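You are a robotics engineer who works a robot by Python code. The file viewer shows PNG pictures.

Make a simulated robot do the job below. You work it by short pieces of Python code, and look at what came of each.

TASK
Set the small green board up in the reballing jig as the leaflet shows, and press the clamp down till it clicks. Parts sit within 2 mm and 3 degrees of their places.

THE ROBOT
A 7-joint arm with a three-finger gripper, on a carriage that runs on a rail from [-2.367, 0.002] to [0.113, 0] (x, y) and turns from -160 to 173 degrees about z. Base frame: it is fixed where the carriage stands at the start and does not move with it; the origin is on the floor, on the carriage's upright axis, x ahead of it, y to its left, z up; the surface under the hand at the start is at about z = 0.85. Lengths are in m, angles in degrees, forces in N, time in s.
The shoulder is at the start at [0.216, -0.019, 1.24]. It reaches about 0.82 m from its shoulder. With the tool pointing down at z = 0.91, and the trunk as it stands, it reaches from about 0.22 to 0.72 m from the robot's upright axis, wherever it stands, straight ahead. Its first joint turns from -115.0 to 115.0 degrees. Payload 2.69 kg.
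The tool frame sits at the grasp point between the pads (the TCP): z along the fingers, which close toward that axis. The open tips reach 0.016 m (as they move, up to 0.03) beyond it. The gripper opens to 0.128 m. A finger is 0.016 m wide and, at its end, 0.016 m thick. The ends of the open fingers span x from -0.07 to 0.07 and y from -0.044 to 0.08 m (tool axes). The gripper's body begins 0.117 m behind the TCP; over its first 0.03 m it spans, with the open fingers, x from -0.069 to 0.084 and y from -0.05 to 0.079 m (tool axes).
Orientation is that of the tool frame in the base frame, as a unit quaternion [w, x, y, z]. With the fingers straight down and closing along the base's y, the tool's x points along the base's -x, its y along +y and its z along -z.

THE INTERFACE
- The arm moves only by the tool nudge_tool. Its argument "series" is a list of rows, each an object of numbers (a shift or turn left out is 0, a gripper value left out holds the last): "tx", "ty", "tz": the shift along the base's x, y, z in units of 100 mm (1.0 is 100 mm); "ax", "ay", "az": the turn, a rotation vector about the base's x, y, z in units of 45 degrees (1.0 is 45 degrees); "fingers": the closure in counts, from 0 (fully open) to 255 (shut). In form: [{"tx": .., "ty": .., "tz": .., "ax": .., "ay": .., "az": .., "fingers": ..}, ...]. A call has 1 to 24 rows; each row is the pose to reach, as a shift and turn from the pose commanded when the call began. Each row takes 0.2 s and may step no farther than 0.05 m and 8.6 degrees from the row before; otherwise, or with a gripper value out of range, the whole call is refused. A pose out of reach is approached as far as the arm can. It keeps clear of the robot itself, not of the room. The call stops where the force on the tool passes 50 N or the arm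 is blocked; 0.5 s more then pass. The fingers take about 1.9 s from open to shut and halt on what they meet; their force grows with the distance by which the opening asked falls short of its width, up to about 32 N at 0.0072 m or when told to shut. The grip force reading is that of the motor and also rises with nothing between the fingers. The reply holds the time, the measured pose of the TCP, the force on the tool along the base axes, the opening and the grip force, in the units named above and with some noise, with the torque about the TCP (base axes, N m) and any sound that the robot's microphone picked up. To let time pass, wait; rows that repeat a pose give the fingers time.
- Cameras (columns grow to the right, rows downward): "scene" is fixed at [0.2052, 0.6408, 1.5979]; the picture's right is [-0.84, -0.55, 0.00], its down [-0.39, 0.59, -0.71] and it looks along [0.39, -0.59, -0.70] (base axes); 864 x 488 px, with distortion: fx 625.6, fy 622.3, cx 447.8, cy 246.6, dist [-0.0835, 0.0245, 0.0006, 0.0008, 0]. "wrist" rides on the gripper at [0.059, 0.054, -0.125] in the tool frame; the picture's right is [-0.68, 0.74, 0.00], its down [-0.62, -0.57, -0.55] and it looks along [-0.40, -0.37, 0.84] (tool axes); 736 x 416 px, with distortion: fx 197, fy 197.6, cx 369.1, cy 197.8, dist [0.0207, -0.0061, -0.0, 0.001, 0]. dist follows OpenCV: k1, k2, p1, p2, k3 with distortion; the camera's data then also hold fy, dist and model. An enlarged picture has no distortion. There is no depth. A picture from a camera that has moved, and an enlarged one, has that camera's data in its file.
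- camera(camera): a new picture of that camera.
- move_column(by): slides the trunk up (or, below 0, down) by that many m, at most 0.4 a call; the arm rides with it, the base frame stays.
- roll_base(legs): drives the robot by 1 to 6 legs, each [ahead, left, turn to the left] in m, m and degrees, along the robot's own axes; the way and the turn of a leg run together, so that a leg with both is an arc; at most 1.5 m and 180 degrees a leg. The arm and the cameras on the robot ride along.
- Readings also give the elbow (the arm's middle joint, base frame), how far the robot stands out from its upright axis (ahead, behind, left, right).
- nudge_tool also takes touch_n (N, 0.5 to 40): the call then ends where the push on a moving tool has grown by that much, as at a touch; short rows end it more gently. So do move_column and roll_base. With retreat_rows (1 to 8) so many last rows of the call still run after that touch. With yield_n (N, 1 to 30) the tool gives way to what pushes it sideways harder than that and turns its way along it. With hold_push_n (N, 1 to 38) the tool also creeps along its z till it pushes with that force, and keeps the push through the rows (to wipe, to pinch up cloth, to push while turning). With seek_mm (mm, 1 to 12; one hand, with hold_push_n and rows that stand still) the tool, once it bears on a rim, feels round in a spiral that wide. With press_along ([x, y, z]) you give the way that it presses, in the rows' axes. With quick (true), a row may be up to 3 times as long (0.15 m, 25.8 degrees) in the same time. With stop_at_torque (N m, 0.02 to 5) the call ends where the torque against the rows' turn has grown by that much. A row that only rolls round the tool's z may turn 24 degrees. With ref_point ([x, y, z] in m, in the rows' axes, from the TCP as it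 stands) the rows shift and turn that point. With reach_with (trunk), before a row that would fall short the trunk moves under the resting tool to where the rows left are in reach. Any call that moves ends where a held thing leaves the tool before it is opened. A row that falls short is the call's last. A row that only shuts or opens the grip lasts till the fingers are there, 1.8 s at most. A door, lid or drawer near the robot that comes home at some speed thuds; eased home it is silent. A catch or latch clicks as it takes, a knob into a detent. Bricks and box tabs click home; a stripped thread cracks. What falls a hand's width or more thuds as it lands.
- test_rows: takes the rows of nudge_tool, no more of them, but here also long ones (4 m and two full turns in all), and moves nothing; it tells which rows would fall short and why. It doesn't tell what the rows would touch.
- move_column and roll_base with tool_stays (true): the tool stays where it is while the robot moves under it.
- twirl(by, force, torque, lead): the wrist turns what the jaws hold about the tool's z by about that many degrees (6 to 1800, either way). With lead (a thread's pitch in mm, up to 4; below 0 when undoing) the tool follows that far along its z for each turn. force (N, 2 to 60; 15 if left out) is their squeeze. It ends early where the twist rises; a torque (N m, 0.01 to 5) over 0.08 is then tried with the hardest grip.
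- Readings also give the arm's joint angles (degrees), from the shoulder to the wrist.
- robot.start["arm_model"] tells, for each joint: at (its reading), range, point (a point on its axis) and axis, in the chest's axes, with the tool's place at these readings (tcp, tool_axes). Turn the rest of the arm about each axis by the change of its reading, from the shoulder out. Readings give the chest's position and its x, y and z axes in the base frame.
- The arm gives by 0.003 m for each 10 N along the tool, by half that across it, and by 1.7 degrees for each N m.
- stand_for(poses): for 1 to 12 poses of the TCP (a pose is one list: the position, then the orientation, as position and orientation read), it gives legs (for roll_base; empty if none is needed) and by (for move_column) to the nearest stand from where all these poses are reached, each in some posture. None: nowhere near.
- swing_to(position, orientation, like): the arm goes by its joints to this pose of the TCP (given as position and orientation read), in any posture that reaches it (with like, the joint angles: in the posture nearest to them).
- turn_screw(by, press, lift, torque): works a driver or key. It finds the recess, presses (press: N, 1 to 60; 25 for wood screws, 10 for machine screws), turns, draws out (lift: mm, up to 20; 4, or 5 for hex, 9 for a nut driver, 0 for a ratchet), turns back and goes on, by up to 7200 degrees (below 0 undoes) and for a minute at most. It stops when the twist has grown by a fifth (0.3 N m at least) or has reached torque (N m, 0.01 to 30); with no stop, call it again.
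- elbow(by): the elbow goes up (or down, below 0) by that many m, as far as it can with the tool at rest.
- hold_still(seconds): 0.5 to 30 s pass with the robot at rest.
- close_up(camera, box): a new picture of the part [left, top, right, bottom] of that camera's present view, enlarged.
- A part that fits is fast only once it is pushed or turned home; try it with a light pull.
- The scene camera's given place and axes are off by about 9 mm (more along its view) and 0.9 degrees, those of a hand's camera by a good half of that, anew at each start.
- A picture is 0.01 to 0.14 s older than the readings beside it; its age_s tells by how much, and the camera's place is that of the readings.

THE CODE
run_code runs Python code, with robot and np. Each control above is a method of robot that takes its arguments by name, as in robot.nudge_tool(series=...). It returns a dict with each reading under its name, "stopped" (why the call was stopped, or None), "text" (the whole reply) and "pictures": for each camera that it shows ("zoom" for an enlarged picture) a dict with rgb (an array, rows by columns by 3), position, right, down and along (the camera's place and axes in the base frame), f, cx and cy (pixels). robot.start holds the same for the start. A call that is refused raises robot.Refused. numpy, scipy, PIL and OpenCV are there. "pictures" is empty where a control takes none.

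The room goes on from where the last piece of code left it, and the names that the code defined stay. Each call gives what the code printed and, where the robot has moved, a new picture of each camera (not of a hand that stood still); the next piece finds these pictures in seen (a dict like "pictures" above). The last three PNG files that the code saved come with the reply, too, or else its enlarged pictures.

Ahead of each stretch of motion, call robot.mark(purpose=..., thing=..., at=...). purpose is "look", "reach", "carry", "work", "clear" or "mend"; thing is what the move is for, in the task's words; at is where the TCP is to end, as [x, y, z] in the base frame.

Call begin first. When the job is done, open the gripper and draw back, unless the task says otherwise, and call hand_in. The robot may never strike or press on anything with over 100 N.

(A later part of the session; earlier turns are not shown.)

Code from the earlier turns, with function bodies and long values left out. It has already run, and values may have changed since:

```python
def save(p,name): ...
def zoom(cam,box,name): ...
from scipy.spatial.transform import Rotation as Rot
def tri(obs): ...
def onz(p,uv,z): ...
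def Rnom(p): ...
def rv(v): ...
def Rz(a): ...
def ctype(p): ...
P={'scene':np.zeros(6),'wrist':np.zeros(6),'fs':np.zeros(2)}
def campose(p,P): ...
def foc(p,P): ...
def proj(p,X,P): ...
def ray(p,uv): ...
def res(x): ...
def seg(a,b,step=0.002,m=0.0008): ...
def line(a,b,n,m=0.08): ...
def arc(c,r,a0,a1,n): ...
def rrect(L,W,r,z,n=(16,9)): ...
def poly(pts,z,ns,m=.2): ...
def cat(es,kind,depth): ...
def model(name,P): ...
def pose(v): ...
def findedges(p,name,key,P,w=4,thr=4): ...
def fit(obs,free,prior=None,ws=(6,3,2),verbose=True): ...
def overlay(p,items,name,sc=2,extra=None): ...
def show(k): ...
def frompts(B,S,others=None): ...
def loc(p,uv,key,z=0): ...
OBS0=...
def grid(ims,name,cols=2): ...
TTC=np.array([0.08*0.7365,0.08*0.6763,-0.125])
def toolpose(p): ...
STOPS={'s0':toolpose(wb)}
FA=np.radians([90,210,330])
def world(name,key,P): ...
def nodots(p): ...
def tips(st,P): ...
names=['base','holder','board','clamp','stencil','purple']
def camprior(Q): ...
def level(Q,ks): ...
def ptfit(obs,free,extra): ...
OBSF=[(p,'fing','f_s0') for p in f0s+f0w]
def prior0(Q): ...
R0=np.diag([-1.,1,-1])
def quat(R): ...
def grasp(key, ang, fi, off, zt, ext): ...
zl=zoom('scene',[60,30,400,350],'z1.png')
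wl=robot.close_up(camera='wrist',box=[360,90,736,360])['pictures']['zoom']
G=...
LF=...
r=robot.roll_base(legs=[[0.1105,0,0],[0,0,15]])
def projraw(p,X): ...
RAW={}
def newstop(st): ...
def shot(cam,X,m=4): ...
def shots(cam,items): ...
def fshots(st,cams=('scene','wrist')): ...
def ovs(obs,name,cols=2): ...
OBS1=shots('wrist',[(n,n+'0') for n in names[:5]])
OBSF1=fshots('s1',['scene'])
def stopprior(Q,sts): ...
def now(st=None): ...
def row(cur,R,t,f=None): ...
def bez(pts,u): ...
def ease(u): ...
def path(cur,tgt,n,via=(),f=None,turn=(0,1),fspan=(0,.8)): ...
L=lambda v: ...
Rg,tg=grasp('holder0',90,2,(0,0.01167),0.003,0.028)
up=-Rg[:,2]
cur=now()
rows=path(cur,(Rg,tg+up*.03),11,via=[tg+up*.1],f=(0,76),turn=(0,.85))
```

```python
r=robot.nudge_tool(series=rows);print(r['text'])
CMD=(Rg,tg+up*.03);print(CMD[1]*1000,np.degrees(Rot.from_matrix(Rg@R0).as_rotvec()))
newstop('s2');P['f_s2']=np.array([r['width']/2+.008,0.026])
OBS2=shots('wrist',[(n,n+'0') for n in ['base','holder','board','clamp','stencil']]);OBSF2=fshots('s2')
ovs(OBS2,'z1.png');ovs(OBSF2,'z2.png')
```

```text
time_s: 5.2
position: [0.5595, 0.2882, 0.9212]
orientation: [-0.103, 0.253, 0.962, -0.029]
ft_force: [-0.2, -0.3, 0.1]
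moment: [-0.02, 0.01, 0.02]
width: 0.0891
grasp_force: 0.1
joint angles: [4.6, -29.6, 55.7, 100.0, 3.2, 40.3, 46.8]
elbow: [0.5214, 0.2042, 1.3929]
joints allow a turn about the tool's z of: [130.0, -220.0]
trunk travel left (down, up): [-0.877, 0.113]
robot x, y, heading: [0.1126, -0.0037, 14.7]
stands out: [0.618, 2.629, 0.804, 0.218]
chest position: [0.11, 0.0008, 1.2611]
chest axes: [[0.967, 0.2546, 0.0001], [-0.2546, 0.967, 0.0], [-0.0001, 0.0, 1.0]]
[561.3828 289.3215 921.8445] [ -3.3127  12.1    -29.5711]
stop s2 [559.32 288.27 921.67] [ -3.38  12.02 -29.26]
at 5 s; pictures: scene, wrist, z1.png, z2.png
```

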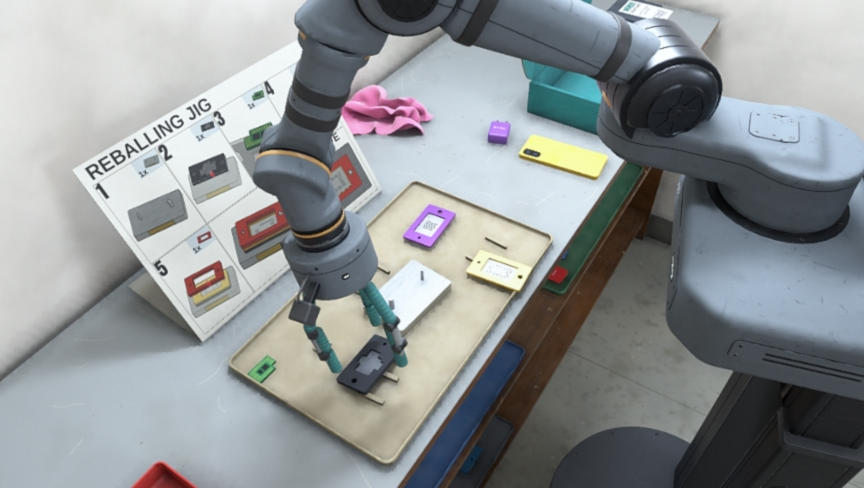

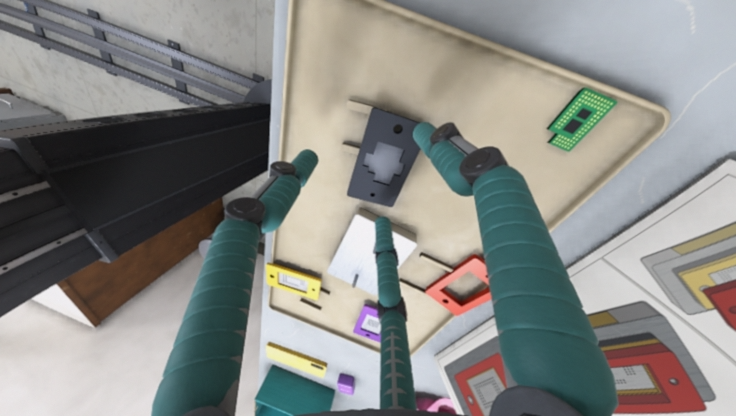

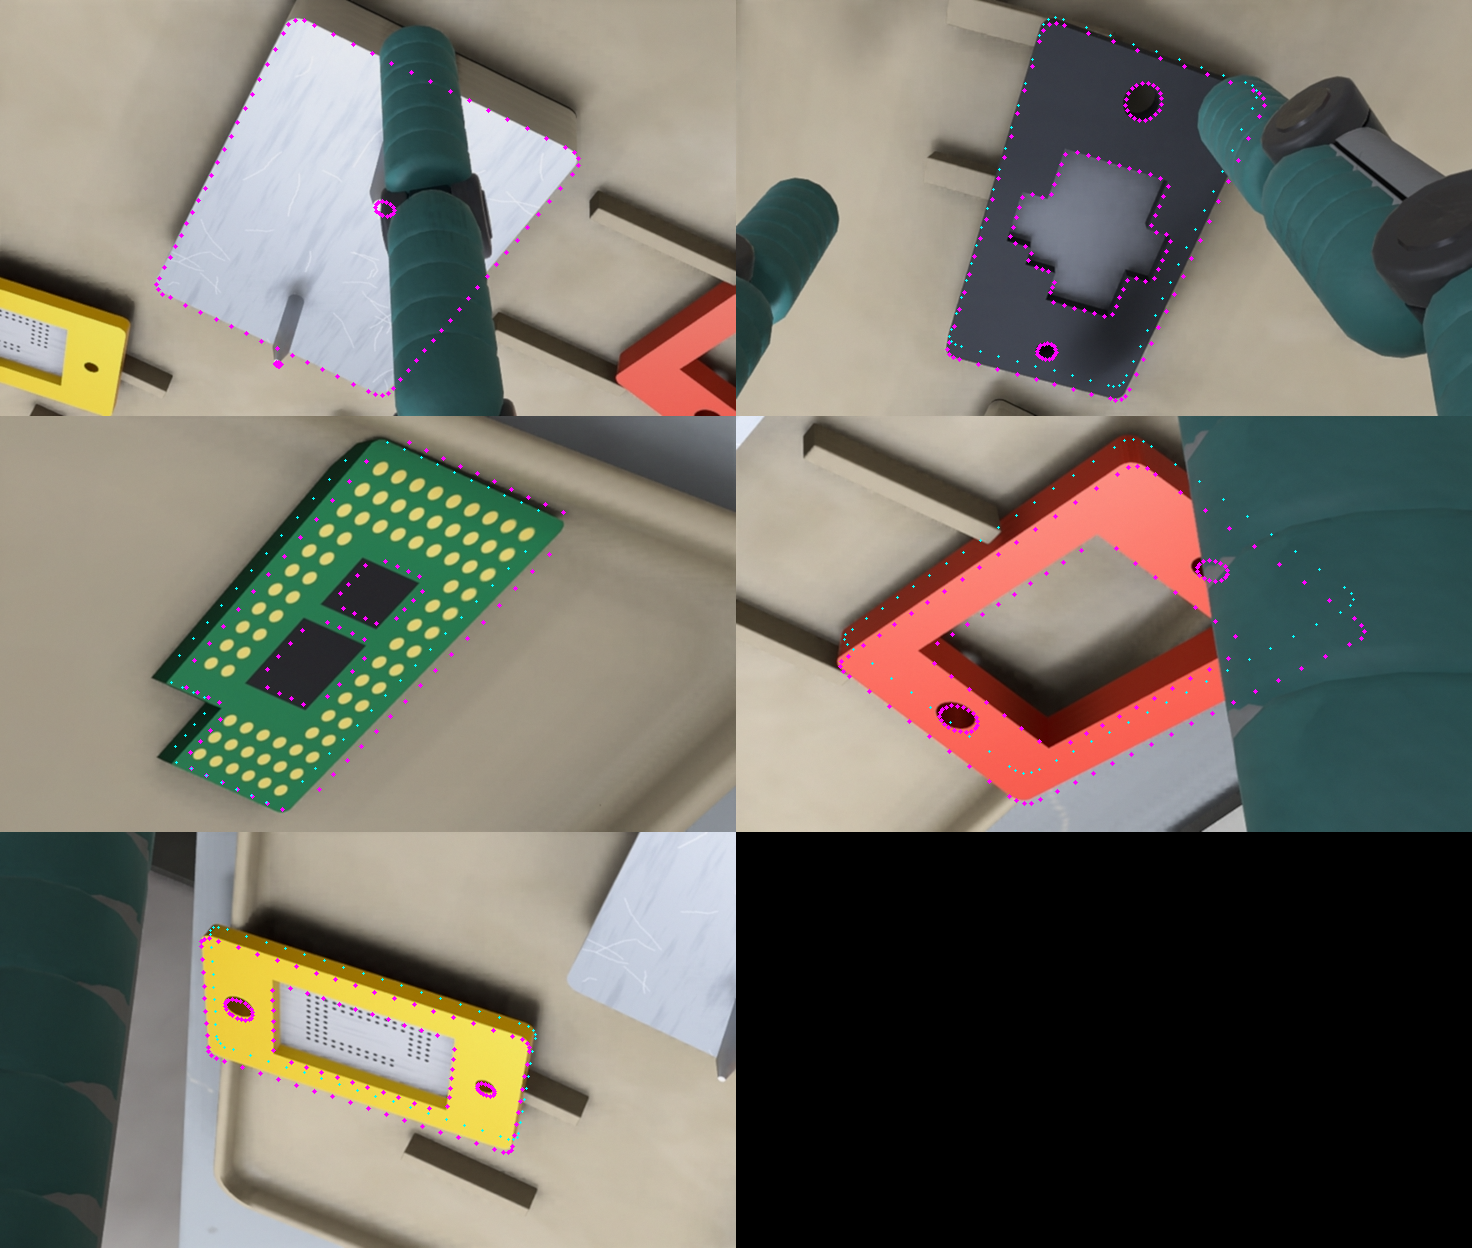

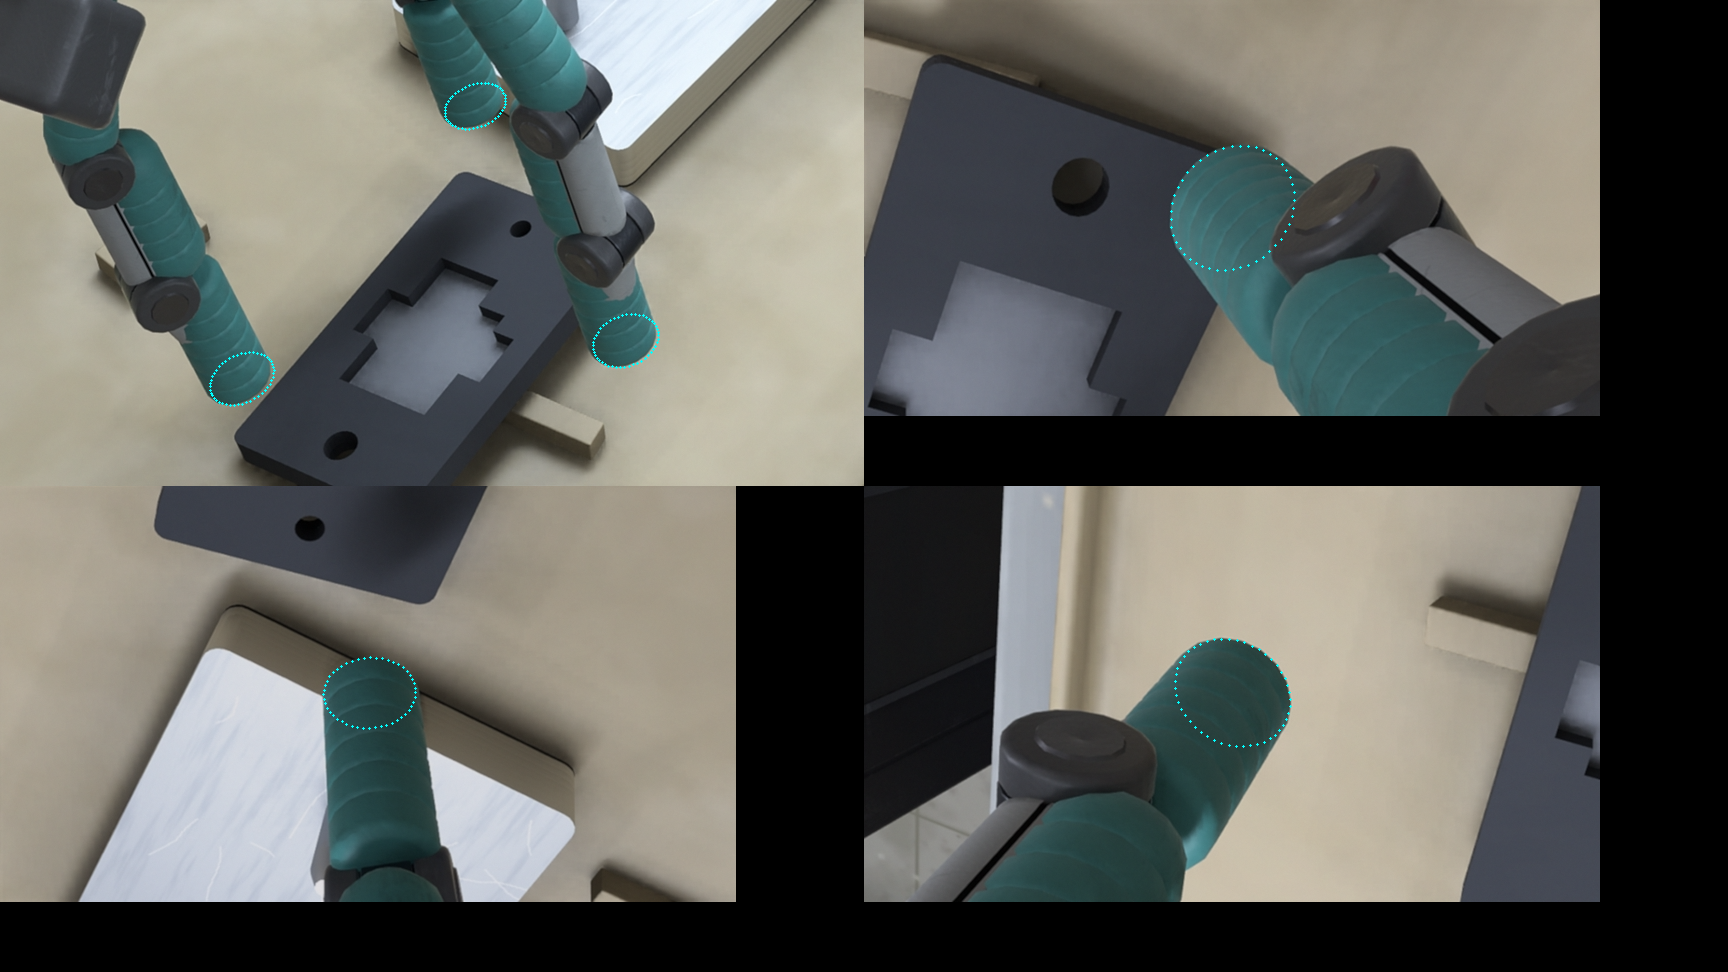

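```python
fit([o for o in OBS2 if o[1]!='board']+OBSF2,['s2','f_s2'],ws=(6,4,2),verbose=False);show('s2')
fit(OBS2+OBSF2,['s2','f_s2'],ws=(6,3),verbose=False);show('s2')
ALL=OBS0+OBSF+OBS1+OBSF1+OBS2+OBSF2
sd=fit(ALL,['scene','wrist','fs','s0','s1','s2','f_s2','d_board']+[n+'0' for n in names],lambda Q:camprior(Q)+level(Q,['base0','purple0','board0'])+stopprior(Q,['s0','s1','s2']),ws=(3,2))
for k in ['scene','wrist','s0','s1','s2']+[n+'0' for n in names]: show(k)
print(P['fs'],P['f_s2'],P['d_board']*1000)
cur=now();print(cur[1]*1000,np.degrees(Rot.from_matrix(cur[0]@R0).as_rotvec()))
```

```text
s2 [0.64 0.54 0.7 ] [-0.06  0.01  0.  ]
s2 [0.6  0.51 0.88] [-0.03  0.02  0.02]
scene s0 base0 104 med px 0.16 inl 1.00
wrist s0 base0 80 med px 0.10 inl 1.00
scene s0 holder0 170 med px 0.08 inl 1.00
wrist s0 holder0 118 med px 0.09 inl 0.98
scene s0 board0 97 med px 0.07 inl 0.98
wrist s0 board0 80 med px 0.14 inl 0.99
scene s0 clamp0 158 med px 0.10 inl 1.00
wrist s0 clamp0 111 med px 0.20 inl 0.99
scene s0 stencil0 130 med px 0.11 inl 1.00
wrist s0 stencil0 76 med px 0.13 inl 1.00
scene s0 purple0 156 med px 0.07 inl 1.00
wrist s0 purple0 68 med px 0.18 inl 1.00
scene s0 f_s0 46 med px 0.32 inl 0.89
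scene s0 f_s0 45 med px 0.37 inl 0.96
wrist s0 f_s0 21 med px 0.20 inl 0.86
wrist s0 f_s0 20 med px 0.39 inl 0.80
wrist s0 f_s0 22 med px 0.22 inl 1.00
wrist s1 base0 102 med px 0.18 inl 1.00
wrist s1 holder0 95 med px 0.06 inl 0.99
wrist s1 board0 50 med px 0.52 inl 0.96
wrist s1 clamp0 98 med px 0.13 inl 0.99
wrist s1 stencil0 127 med px 0.13 inl 1.00
scene s1 f_s1 67 med px 0.28 inl 0.96
wrist s2 base0 59 med px 0.14 inl 1.00
wrist s2 holder0 116 med px 0.14 inl 1.00
wrist s2 board0 97 med px 0.05 inl 1.00
wrist s2 clamp0 124 med px 0.16 inl 0.98
wrist s2 stencil0 138 med px 0.12 inl 1.00
scene s2 f_s2 66 med px 0.14 inl 1.00
wrist s2 f_s2 18 med px 0.38 inl 0.78
wrist s2 f_s2 22 med px 0.38 inl 0.95
wrist s2 f_s2 21 med px 0.42 inl 0.90
scene [ 2.69 -2.19 -9.3 ] [-1.12  0.3   1.12]
wrist [-1.69  2.04  2.94] [-0.24 -0.05  0.22]
s0 [-1.14 -0.23  0.08] [-0.01  0.01  0.04]
s1 [ 0.72 -0.14 -0.54] [0.07 0.05 0.01]
s2 [0.51 0.34 0.45] [-0.01  0.01  0.01]
base0 [585.34 160.33 868.72] [-0.02 -0.   84.49]
holder0 [560.88 289.16 865.17] [-0.05 12.4  90.31]
board0 [686.18 375.03 856.52] [ 0.    0.   87.45]
clamp0 [713.67 174.16 866.39] [  -0.02   -9.51 -101.53]
stencil0 [491.61  40.48 864.92] [  -0.11    1.4  -175.49]
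purple0 [643.31  10.43 863.53] [  0.01  -0.   -86.01]
[0.0023 0.0001] [0.0527 0.0263] [ 40.011   26.0261 -11.6282   4.6128   3.7201  -8.0072   1.0051  -4.5521   4.4518   2.9837   9.0025  -4.0444   3.9582]
[559.8189 288.594  922.1354] [ -3.3917  12.0331 -29.2521]
at 5 s; pictures: none, as the robot has not moved
```

```python
def ext(r): return 0.03005-(0.07-np.sqrt(0.07**2-(r-0.03)**2))
def localize(st,items,width,ws=(7,4,2),fc=('scene',)):
    newstop(st);rr=width/2+.008;P['f_'+st]=np.array([rr,ext(rr)])
    o=shots('wrist',items);of=fshots(st,fc) if fc else []
    fit(o+of,[st]+(['f_'+st] if fc else []),lambda Q:stopprior(Q,[st])+[(Q['f_'+st][1]-ext(Q['f_'+st][0]))/0.0002],ws=ws);show(st)
    c=now();print('tool',(c[1]*1000).round(2),np.degrees(Rot.from_matrix(c[0]@R0).as_rotvec()).round(2),'fing',P['f_'+st]*1000)
    return o+of
v=P['holder0'].copy();v[4]=np.radians(11.6)
Rg,tg=grasp(pose(v),90,2,(0,0.01167),0.0038,ext(0.0466))
def tipsat(R,t,r,rad=0.008):
    return np.array([arc((r*np.cos(a),r*np.sin(a),ext(r)),rad,0,360,36)[0]@R.T+t for a in FA])
print(tipsat(Rg,tg,.0466)[...,2].min(1),tipsat(Rg,tg,.0527)[...,2].min(1))
robot.mark(purpose='reach',thing='black holder plate of the jig',at=L(tg))
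r=robot.nudge_tool(series=path(now(),(Rg,tg),6,turn=(0,.6)),touch_n=5);print(r['text']);print(tg*1000,np.degrees(Rot.from_matrix(Rg@R0).as_rotvec()))
O=localize('s3',[('holder','holder0'),('base','base0'),('board','board0'),('stencil','stencil0')],r['width'])
c=now();print(tipsat(*c,.0466)[...,2].min(1))
Rh,th=pose(P['holder0']);print(((tipsat(*c,.0466).mean(1)-th)@Rh)*1000)
ovs(O,'z1.png')
```

```text
[0.8575 0.8575 0.8716] [0.8587 0.8586 0.8745]
time_s: 7.3
position: [0.5555, 0.2863, 0.8942]
orientation: [-0.099, 0.256, 0.961, -0.026]
ft_force: [0.3, 0.2, 0.3]
moment: [0.03, -0.01, 0.0]
width: 0.0891
grasp_force: 0.0
joint angles: [4.8, -30.1, 59.7, 100.1, 6.5, 34.9, 46.9]
elbow: [0.5249, 0.2127, 1.3758]
joints allow a turn about the tool's z of: [130.0, -220.0]
trunk travel left (down, up): [-0.878, 0.112]
robot x, y, heading: [0.1126, -0.0037, 14.7]
stands out: [0.61, 2.629, 0.805, 0.218]
chest position: [0.11, 0.0007, 1.261]
chest axes: [[0.967, 0.2547, 0.0002], [-0.2547, 0.967, 0.0001], [-0.0001, -0.0001, 1.0]]
stopped in row 6: the force on the tool changed by as much as was asked; the commanded pose now lies on the row's line, as far along as the tool got
[554.3254 289.1144 891.2759] [ -3.0553  11.3256 -29.5836]
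stop s3 [555.99 288.1  894.97] [ -3.08  11.68 -29.81]
wrist s3 holder0 120 med px 0.28 inl 0.86
wrist s3 base0 60 med px 0.08 inl 1.00
wrist s3 board0 90 med px 0.05 inl 1.00
wrist s3 stencil0 142 med px 0.14 inl 1.00
scene s3 f_s3 66 med px 0.13 inl 1.00
s3 [ 0.04 -0.89 -0.58] [ 0.04 -0.03  0.08]
tool [556.21 287.31 894.33] [ -3.04  11.66 -29.73] fing [52.6556 26.3744]
[0.8605 0.8604 0.8749]
[[ 38.5442 -12.7992  -0.2971]
 [-42.169  -12.6084  -0.4592]
 [ -1.646   57.1934  -0.9785]]
at 7 s; pictures: scene, wrist, z1.png
```

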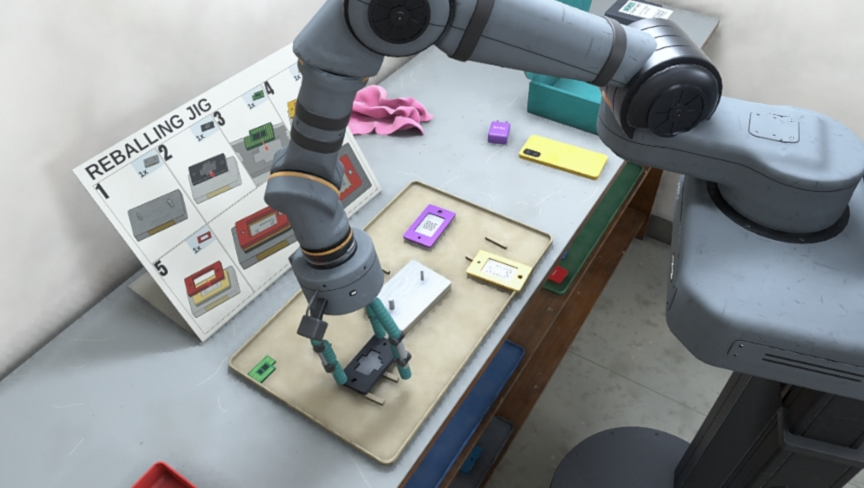

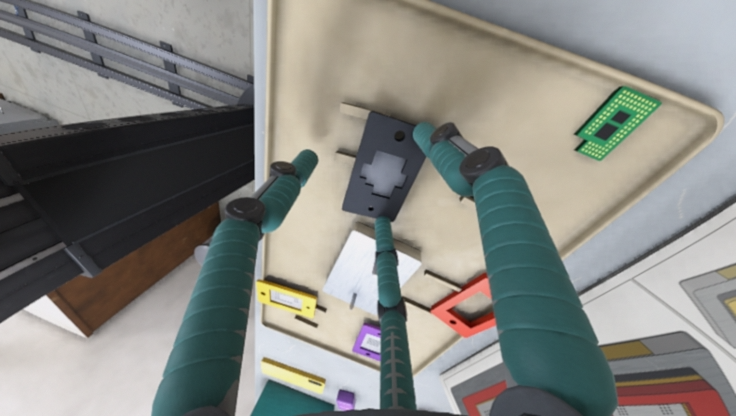

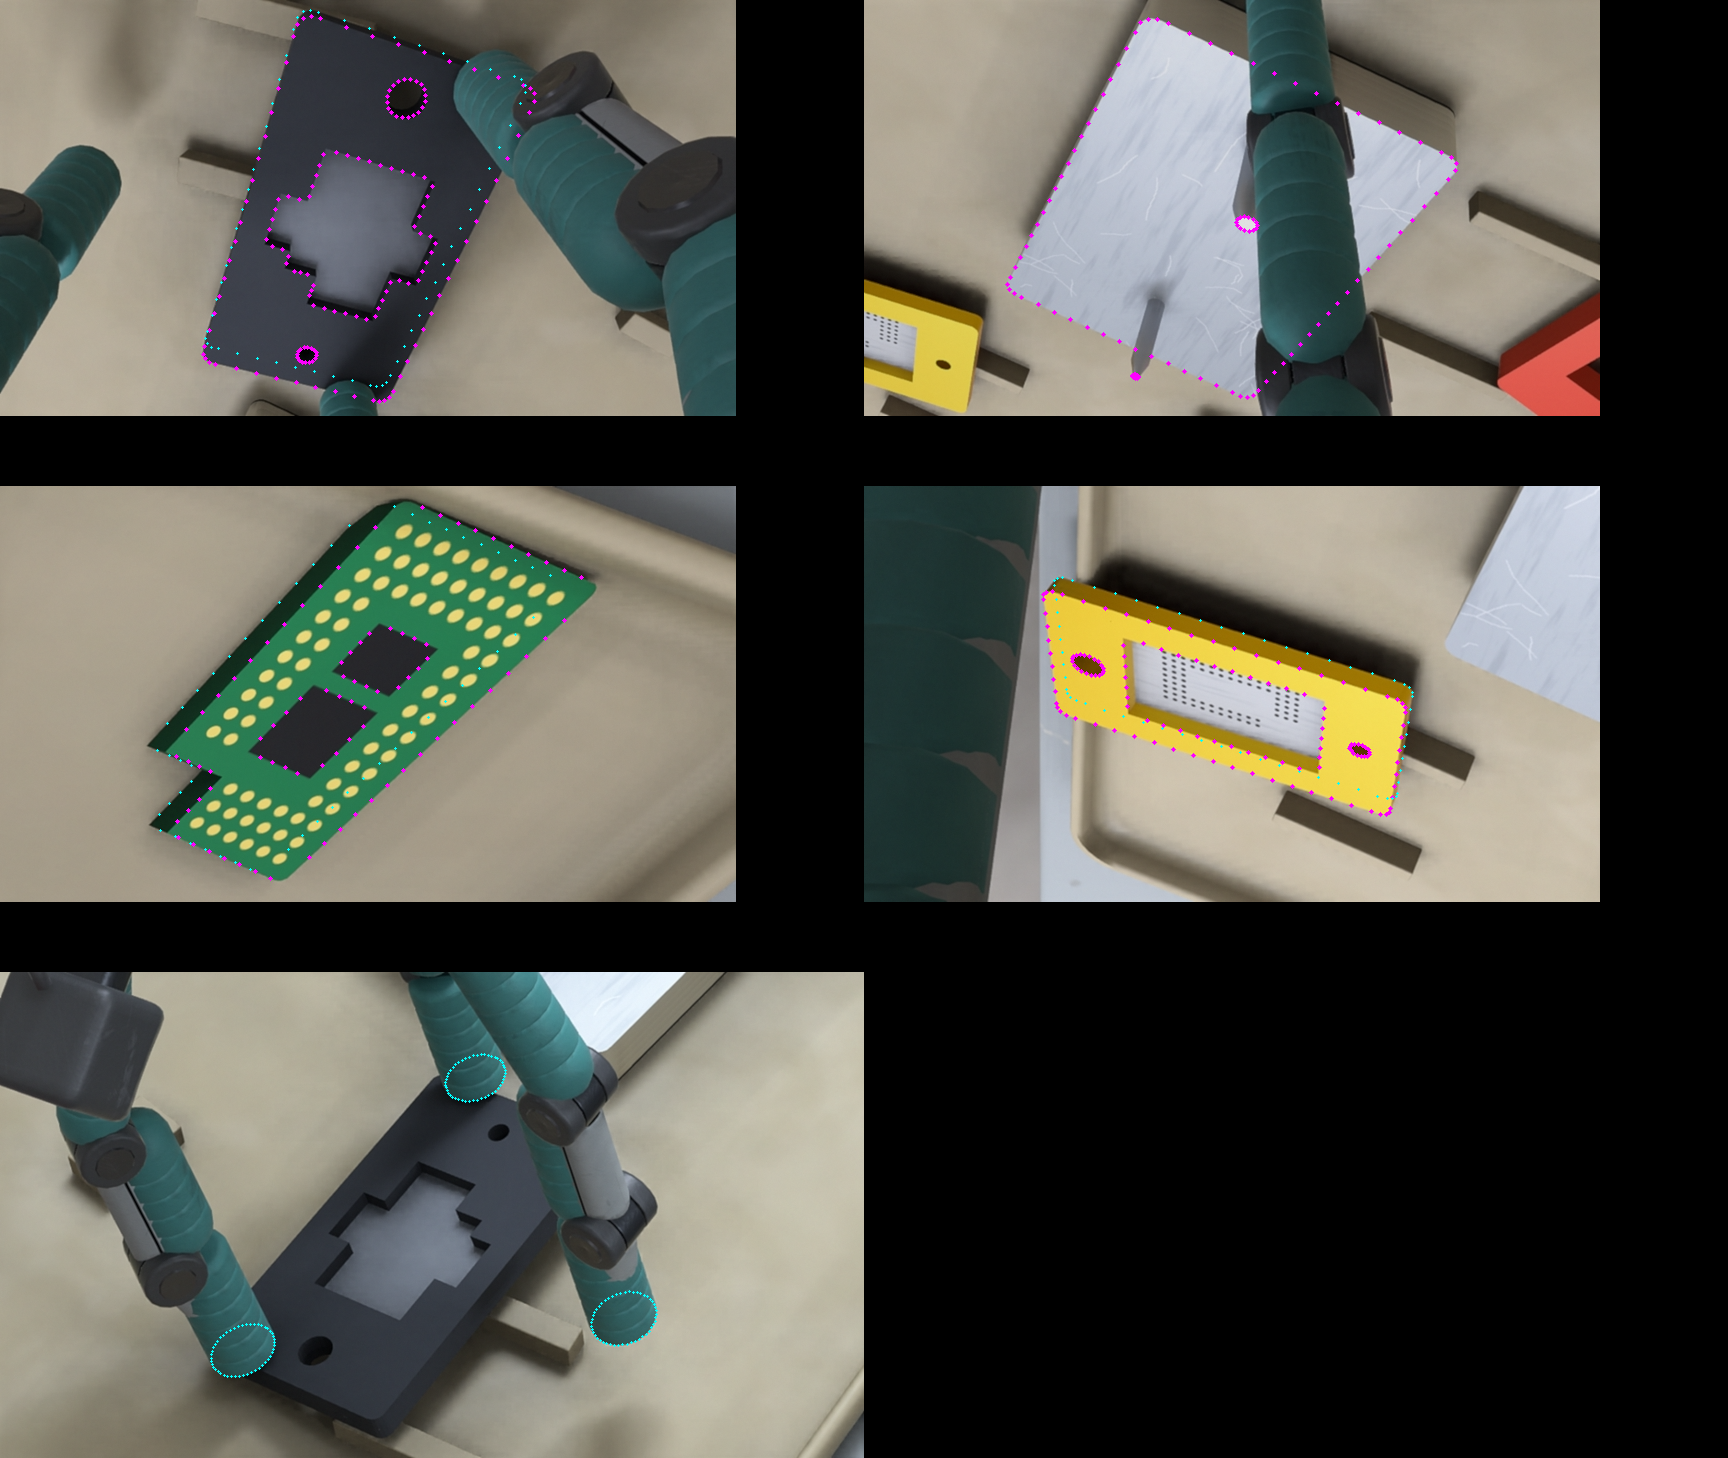

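```python
P['holder1']=P['holder0'].copy()
oh=shots('scene',[('holder','holder1')])+[(O[0][0],'holder','holder1')]
fit(oh,['holder1'],ws=(3,2));show('holder0');show('holder1')
v=P['holder1'].copy();v[4]=np.radians(11.6)
Rg,tg=grasp(pose(v),90,2,(0,-0.01167),0.0038,ext(0.0466))
Rh,th=pose(P['holder1'])
chk=((tipsat(Rg,tg,.0466).mean(1)-th)@Rh)*1000;print(chk,tipsat(Rg,tg,.0466)[...,2].min(1),tipsat(Rg,tg,.0527)[...,2].min(1))
assert np.allclose(abs(chk[:,1]),35,atol=.3)
up=-Rg[:,2];cur=now();h0=(cur[1]-tg)@up;lat=cur[1]-tg-h0*up;print(h0,lat)
rows=[row(cur,Rg,tg+lat*a+up*h) for a,h in [(.9,h0+.002),(.55,h0+.003),(.15,h0+.003),(0,h0+.002),(0,h0-.001),(0,0.0003)]]
robot.mark(purpose='mend',thing='black holder plate of the jig',at=L(tg))
r=robot.nudge_tool(series=rows,touch_n=5);print(r['text']);print(tg*1000,np.degrees(Rot.from_matrix(Rg@R0).as_rotvec()))
O=localize('s4',[('holder','holder1'),('base','base0'),('board','board0'),('stencil','stencil0')],r['width'])
c=now();print(tipsat(*c,.0466)[...,2].min(1))
print(((tipsat(*c,.0466).mean(1)-th)@Rh)*1000)
ovs([O[0],O[-1]],'z1.png')
```

```text
scene s3 holder1 140 med px 0.08 inl 0.99
wrist s3 holder1 120 med px 0.12 inl 0.97
holder0 [560.88 289.16 865.17] [-0.05 12.4  90.31]
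holder1 [560.94 289.17 865.3 ] [ 0.13 12.36 90.02]
[[ 40.3573 -35.0168  -3.3353]
 [-40.3563 -35.018   -3.3348]
 [ -0.0006  34.8764  -4.2638]] [0.853  0.8528 0.867 ] [0.8542 0.854  0.87  ]
0.00324116523086149 [-0.0217 -0.0018  0.0044]
time_s: 9.6
position: [0.5776, 0.2895, 0.8861]
orientation: [-0.094, 0.261, 0.96, -0.024]
ft_force: [-0.3, -0.6, -0.2]
moment: [-0.02, 0.0, 0.01]
width: 0.0891
grasp_force: 0.1
joint angles: [3.9, -27.6, 62.5, 94.7, 3.5, 37.4, 47.5]
elbow: [0.5343, 0.2147, 1.3648]
joints allow a turn about the tool's z of: [130.0, -220.0]
trunk travel left (down, up): [-0.878, 0.112]
robot x, y, heading: [0.1126, -0.0037, 14.7]
stands out: [0.629, 2.629, 0.805, 0.219]
chest position: [0.11, 0.0008, 1.2611]
chest axes: [[0.967, 0.2546, 0.0001], [-0.2546, 0.967, 0.0], [-0.0001, 0.0, 1.0]]
stopped in row 6: the force on the tool changed by as much as was asked; the commanded pose now lies on the row's line, as far along as the tool got
[577.2468 289.1259 886.7075] [ -2.9046  11.3686 -29.8736]
stop s4 [578.34 290.74 886.05] [ -2.9   10.89 -30.3 ]
wrist s4 holder1 137 med px 0.24 inl 0.94
wrist s4 base0 87 med px 0.08 inl 0.99
wrist s4 board0 97 med px 0.05 inl 1.00
wrist s4 stencil0 111 med px 0.17 inl 1.00
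scene s4 f_s4 63 med px 0.18 inl 0.90
s4 [-1.02 -0.16  0.38] [0.   0.07 0.05]
tool [577.22 290.58 886.43] [ -2.92  10.96 -30.25] fing [52.6398 26.285 ]
[0.8528 0.8529 0.8664]
[[ 41.6135 -35.5028  -3.5064]
 [-39.0982 -34.965   -3.3958]
 [  1.7214  34.6506  -4.8491]]
at 10 s; pictures: scene, wrist, z1.png
```

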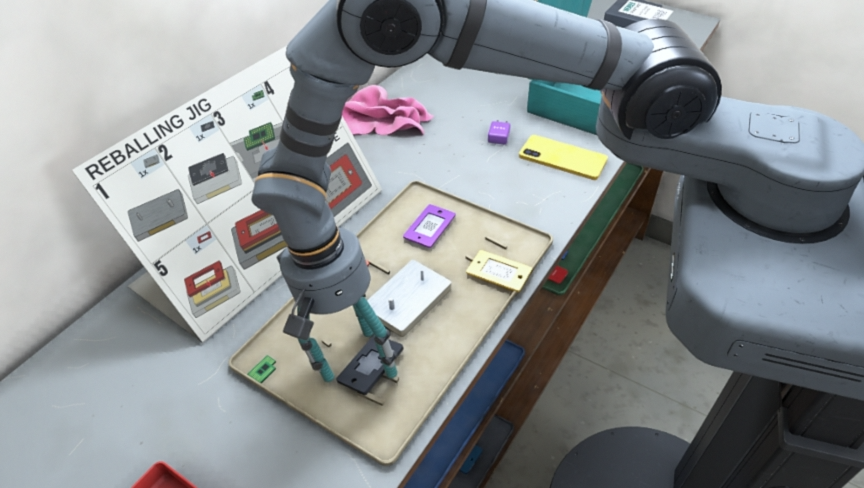

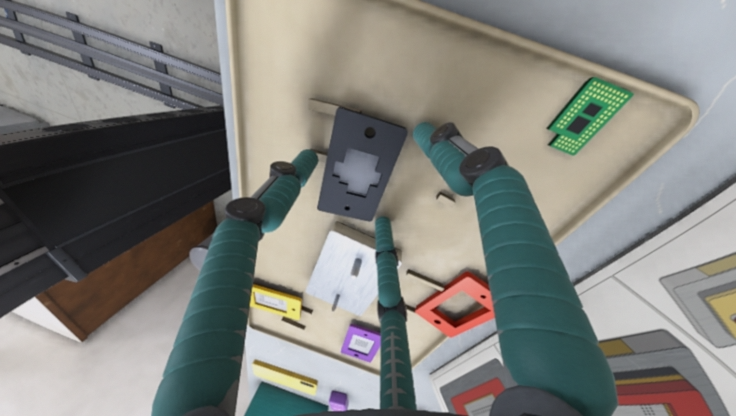

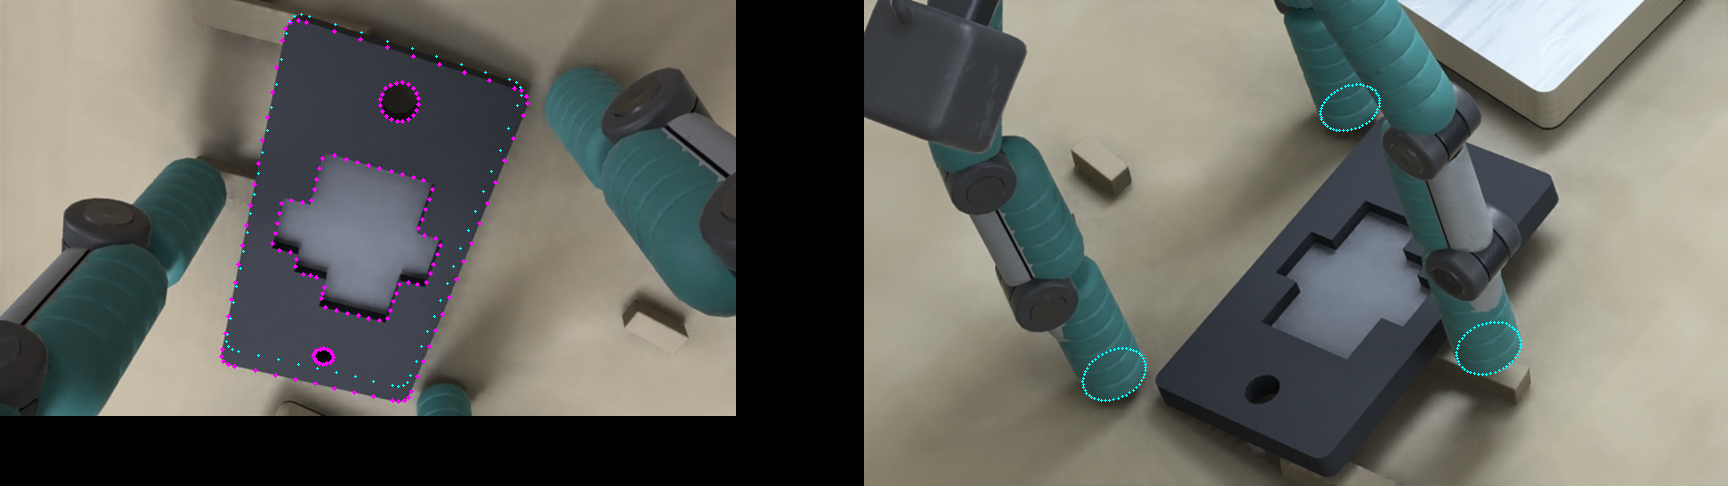

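```python
cur=now();up=-cur[0][:,2]
robot.mark(purpose='reach',thing='black holder plate of the jig',at=L(cur[1]+up*.001))
rows=[row(cur,cur[0],cur[1]+up*h+np.array([0,-.6,0])*h,f) for h,f in [(.0005,85),(.0009,93),(.0011,101),(.0011,110),(.0011,110)]]
r=robot.nudge_tool(series=rows);print(r['text'])
O=localize('s5',[('base','base0'),('board','board0'),('stencil','stencil0')],r['width'])
def held(name,key,guess,cams=('scene','wrist'),ws=(6,4,2)):
    P[key]=guess.copy();o=sum([shots(c,[(name,key)]) for c in cams],[]);fit(o,[key],ws=ws);show(key)
    R,t=now();Ro,to=pose(P[key]);H=(R.T@Ro,R.T@(to-t))
    print('in hand',(H[1]*1000).round(2),np.degrees(Rot.from_matrix(R0@H[0]).as_rotvec()).round(2))
    print('tips in part',(((tips(RAW['st'],P)-to)@Ro)*1000).round(2).tolist())
    return H,o
H,oh=held('holder','holder2',P['holder1'])
ovs(oh,'z1.png')
```

```text
time_s: 11.6
position: [0.5778, 0.2901, 0.888]
orientation: [-0.094, 0.26, 0.961, -0.025]
ft_force: [-0.1, -0.2, 3.7]
mean force: [0.06, 0.04, 2.62]
moment: [-0.03, -0.08, 0.03]
width: 0.0767
grasp_force: 16.2
joint angles: [3.8, -27.5, 62.3, 94.6, 3.4, 37.7, 47.4]
elbow: [0.5342, 0.2136, 1.3636]
joints allow a turn about the tool's z of: [130.0, -220.0]
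trunk travel left (down, up): [-0.878, 0.112]
robot x, y, heading: [0.1126, -0.0037, 14.7]
stands out: [0.629, 2.629, 0.805, 0.218]
chest position: [0.1098, 0.0007, 1.2611]
chest axes: [[0.967, 0.2546, 0.0003], [-0.2546, 0.967, 0.0001], [-0.0003, -0.0001, 1.0]]
stop s5 [577.49 290.57 887.96] [ -2.97  10.8  -30.23]
wrist s5 base0 86 med px 0.12 inl 0.99
wrist s5 board0 97 med px 0.04 inl 1.00
wrist s5 stencil0 92 med px 0.18 inl 0.99
scene s5 f_s5 50 med px 0.17 inl 0.94
s5 [ 0.03  0.34 -0.23] [0.09 0.14 0.11]
tool [577.37 291.12 887.61] [ -2.92  10.96 -30.11] fing [46.1867 28.2364]
scene s5 holder2 125 med px 0.09 inl 0.98
wrist s5 holder2 127 med px 0.11 inl 0.99
holder2 [561.18 289.25 865.2 ] [ 0.11 12.41 89.89]
in hand [ 9.02 -7.43 25.13] [  0.8    1.21 120.1 ]
tips in part [[41.86, -34.75, -2.43], [-38.14, -34.61, -2.34], [1.98, 34.59, -3.84]]
at 12 s; pictures: scene, wrist, z1.png
```

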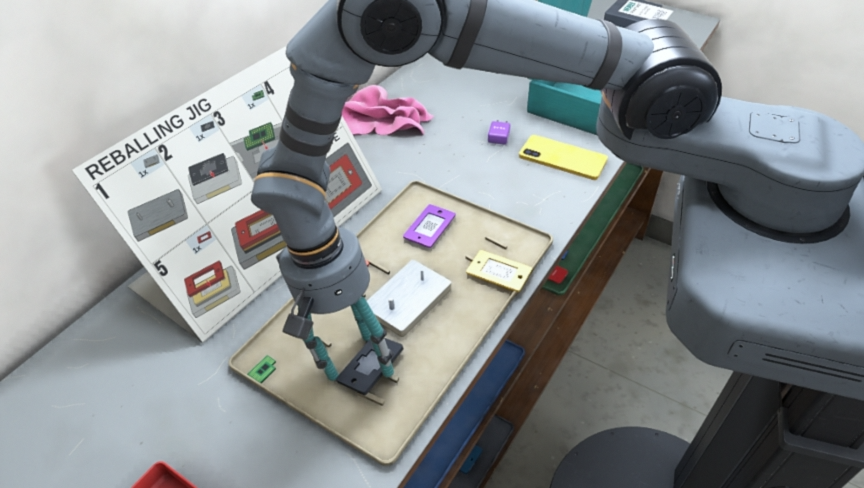

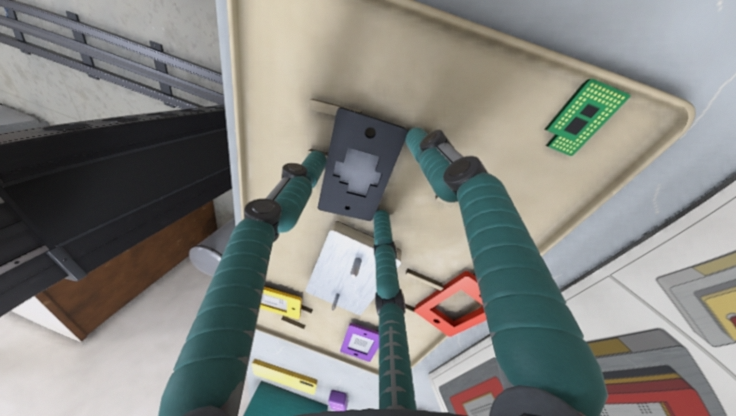

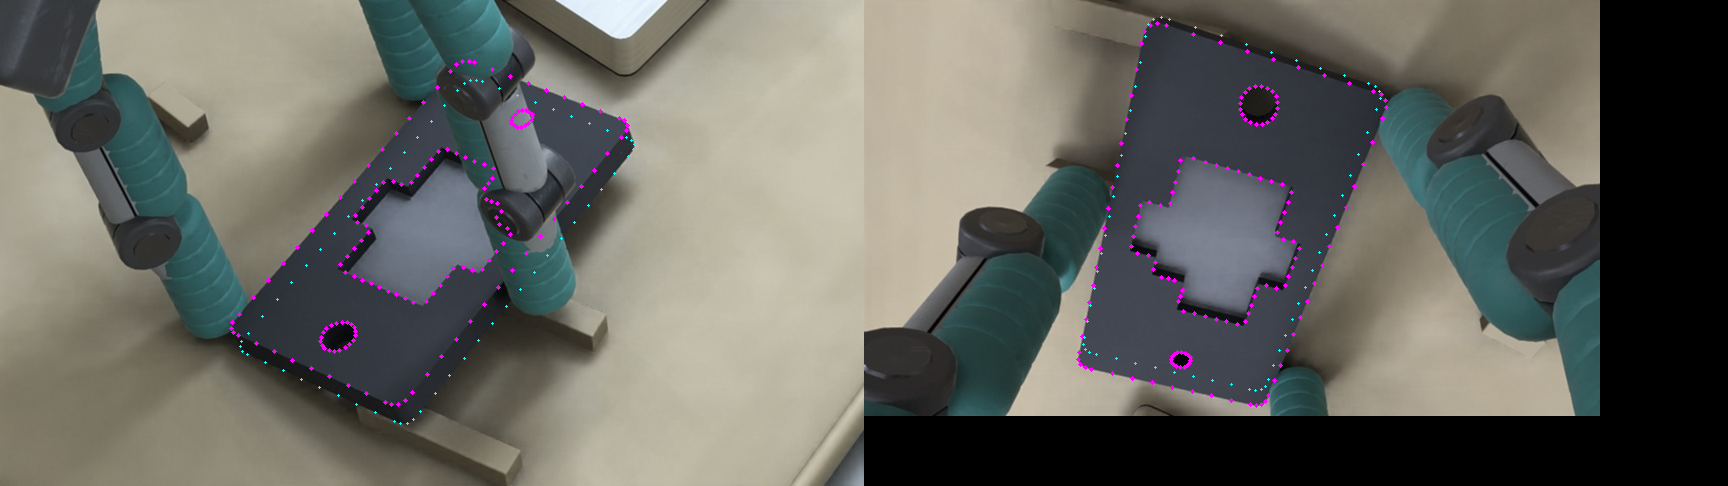

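```python
def toolfor(H,Ro,to): R=Ro@H[0].T;return R,to-R@H[1]
def rowpose(cur,q): return rv(np.radians(45*np.array([q['ax'],q['ay'],q['az']])))@cur[0],cur[1]+np.array([q['tx'],q['ty'],q['tz']])/10
def vec(R,t):
    n=R[:,2];ax=np.cross([0,0,1],n);s=np.linalg.norm(ax);w=ax/s*np.arcsin(s) if s>1e-9 else np.zeros(3);M=rv(w).T@R;return np.r_[t,w[:2],np.arctan2(M[1,0],M[0,0])]
def partat(T,H): return T[0]@H[0],T[1]+T[0]@H[1]
def trace(cur,rows,H):
    for q in rows:
        v=vec(*partat(rowpose(cur,q),H));print((v[:3]*1000).round(1),np.degrees(v[3:]).round(1))
Z=np.array([0,0,1.])
Rb,tb=Rz(P['base0'][5]),P['base0'][:3].copy()
T=toolfor(H,Rb,tb+Z*(.021+.006+.007));cur=now()
rows=path(cur,T,12,via=[cur[1]+Z*.075+[.004,0,0],T[1]+Z*.04],turn=(.15,.85));trace(cur,rows,H)
robot.mark(purpose='carry',thing='black holder plate of the jig',at=L(toolfor(H,Rb,tb+Z*.007)[1]))
r=robot.nudge_tool(series=rows);print(r['text']);print(T[1]*1000,np.degrees(Rot.from_matrix(T[0]@R0).as_rotvec()))
O=localize('s6',[('purple','purple0'),('clamp','clamp0'),('stencil','stencil0')],r['width'])
H,oh=held('holder','holder3',vec(*partat(now(),H)))
def rel(key,ref='base0'):
    R,t=pose(P[ref]);Ro,to=pose(P[key]);v=vec(R.T@Ro,R.T@(to-t));print('rel',key,(v[:3]*1000).round(2),np.degrees(v[3:]).round(2));return v
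rel('holder3');ovs(oh+O,'z1.png')
```

```text
[561.7 288.6 874.3] [ 0.1 12.4 89.9]
[562.8 285.2 886.8] [ 0.1 12.3 89.8]
[564.9 277.2 900.1] [ 0.1 11.3 89.4]
[567.7 263.8 912.3] [ 0.2  9.9 88.8]
[571.  245.7 921.5] [ 0.2  8.1 88. ]
[574.7 224.9 926.9] [ 0.2  6.2 87.2]
[578.2 204.  928.2] [ 0.2  4.3 86.3]
[581.2 185.8 925.8] [ 0.1  2.5 85.6]
[583.4 172.4 920.6] [ 0.1  1.1 85. ]
[584.8 164.4 913.9] [ 0.   0.1 84.5]
[585.3 161.  907.5] [ 0.   0.  84.5]
[585.3 160.3 902.7] [ 0.   0.  84.5]
time_s: 14.3
position: [0.5958, 0.1591, 0.9289]
orientation: [0.009, 0.307, 0.952, 0.003]
ft_force: [-0.2, 0.1, -0.8]
moment: [0.03, 0.0, 0.0]
width: 0.0764
grasp_force: 15.7
joint angles: [15.3, -29.2, 46.3, 124.9, -6.3, 9.1, 66.2]
elbow: [0.5299, 0.1239, 1.4326]
joints allow a turn about the tool's z of: [110.0, -240.0]
trunk travel left (down, up): [-0.878, 0.112]
robot x, y, heading: [0.1126, -0.0038, 14.7]
stands out: [0.58, 2.629, 0.805, 0.219]
chest position: [0.1103, 0.001, 1.2611]
chest axes: [[0.967, 0.2546, -0.0001], [-0.2546, 0.967, -0.0001], [0.0001, 0.0001, 1.0]]
[596.48   161.1951 928.0792] [  0.1889  -1.2066 -35.6091]
stop s6 [596.95 159.44 928.46] [  0.24  -1.07 -35.82]
wrist s6 purple0 54 med px 0.13 inl 1.00
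wrist s6 clamp0 74 med px 0.12 inl 0.97
wrist s6 stencil0 77 med px 0.17 inl 0.97
scene s6 f_s6 52 med px 0.27 inl 0.83
s6 [-0.33 -0.11  0.31] [0.13 0.03 0.09]
tool [596.67 159.65 928.57] [  0.36  -0.99 -35.73] fing [46.2948 28.3003]
scene s6 holder3 142 med px 0.10 inl 0.98
wrist s6 holder3 122 med px 0.11 inl 0.98
holder3 [585.47 158.79 902.94] [ 0.07  0.15 84.39]
in hand [ 8.96 -7.53 25.42] [  0.63   1.3  120.11]
tips in part [[42.07, -34.8, -2.09], [-38.12, -34.65, -2.21], [2.11, 34.7, -3.59]]
rel holder3 [-1.53 -0.27 34.22] [ 0.16 -0.08 -0.11]
at 14 s; pictures: scene, wrist, z1.png
```

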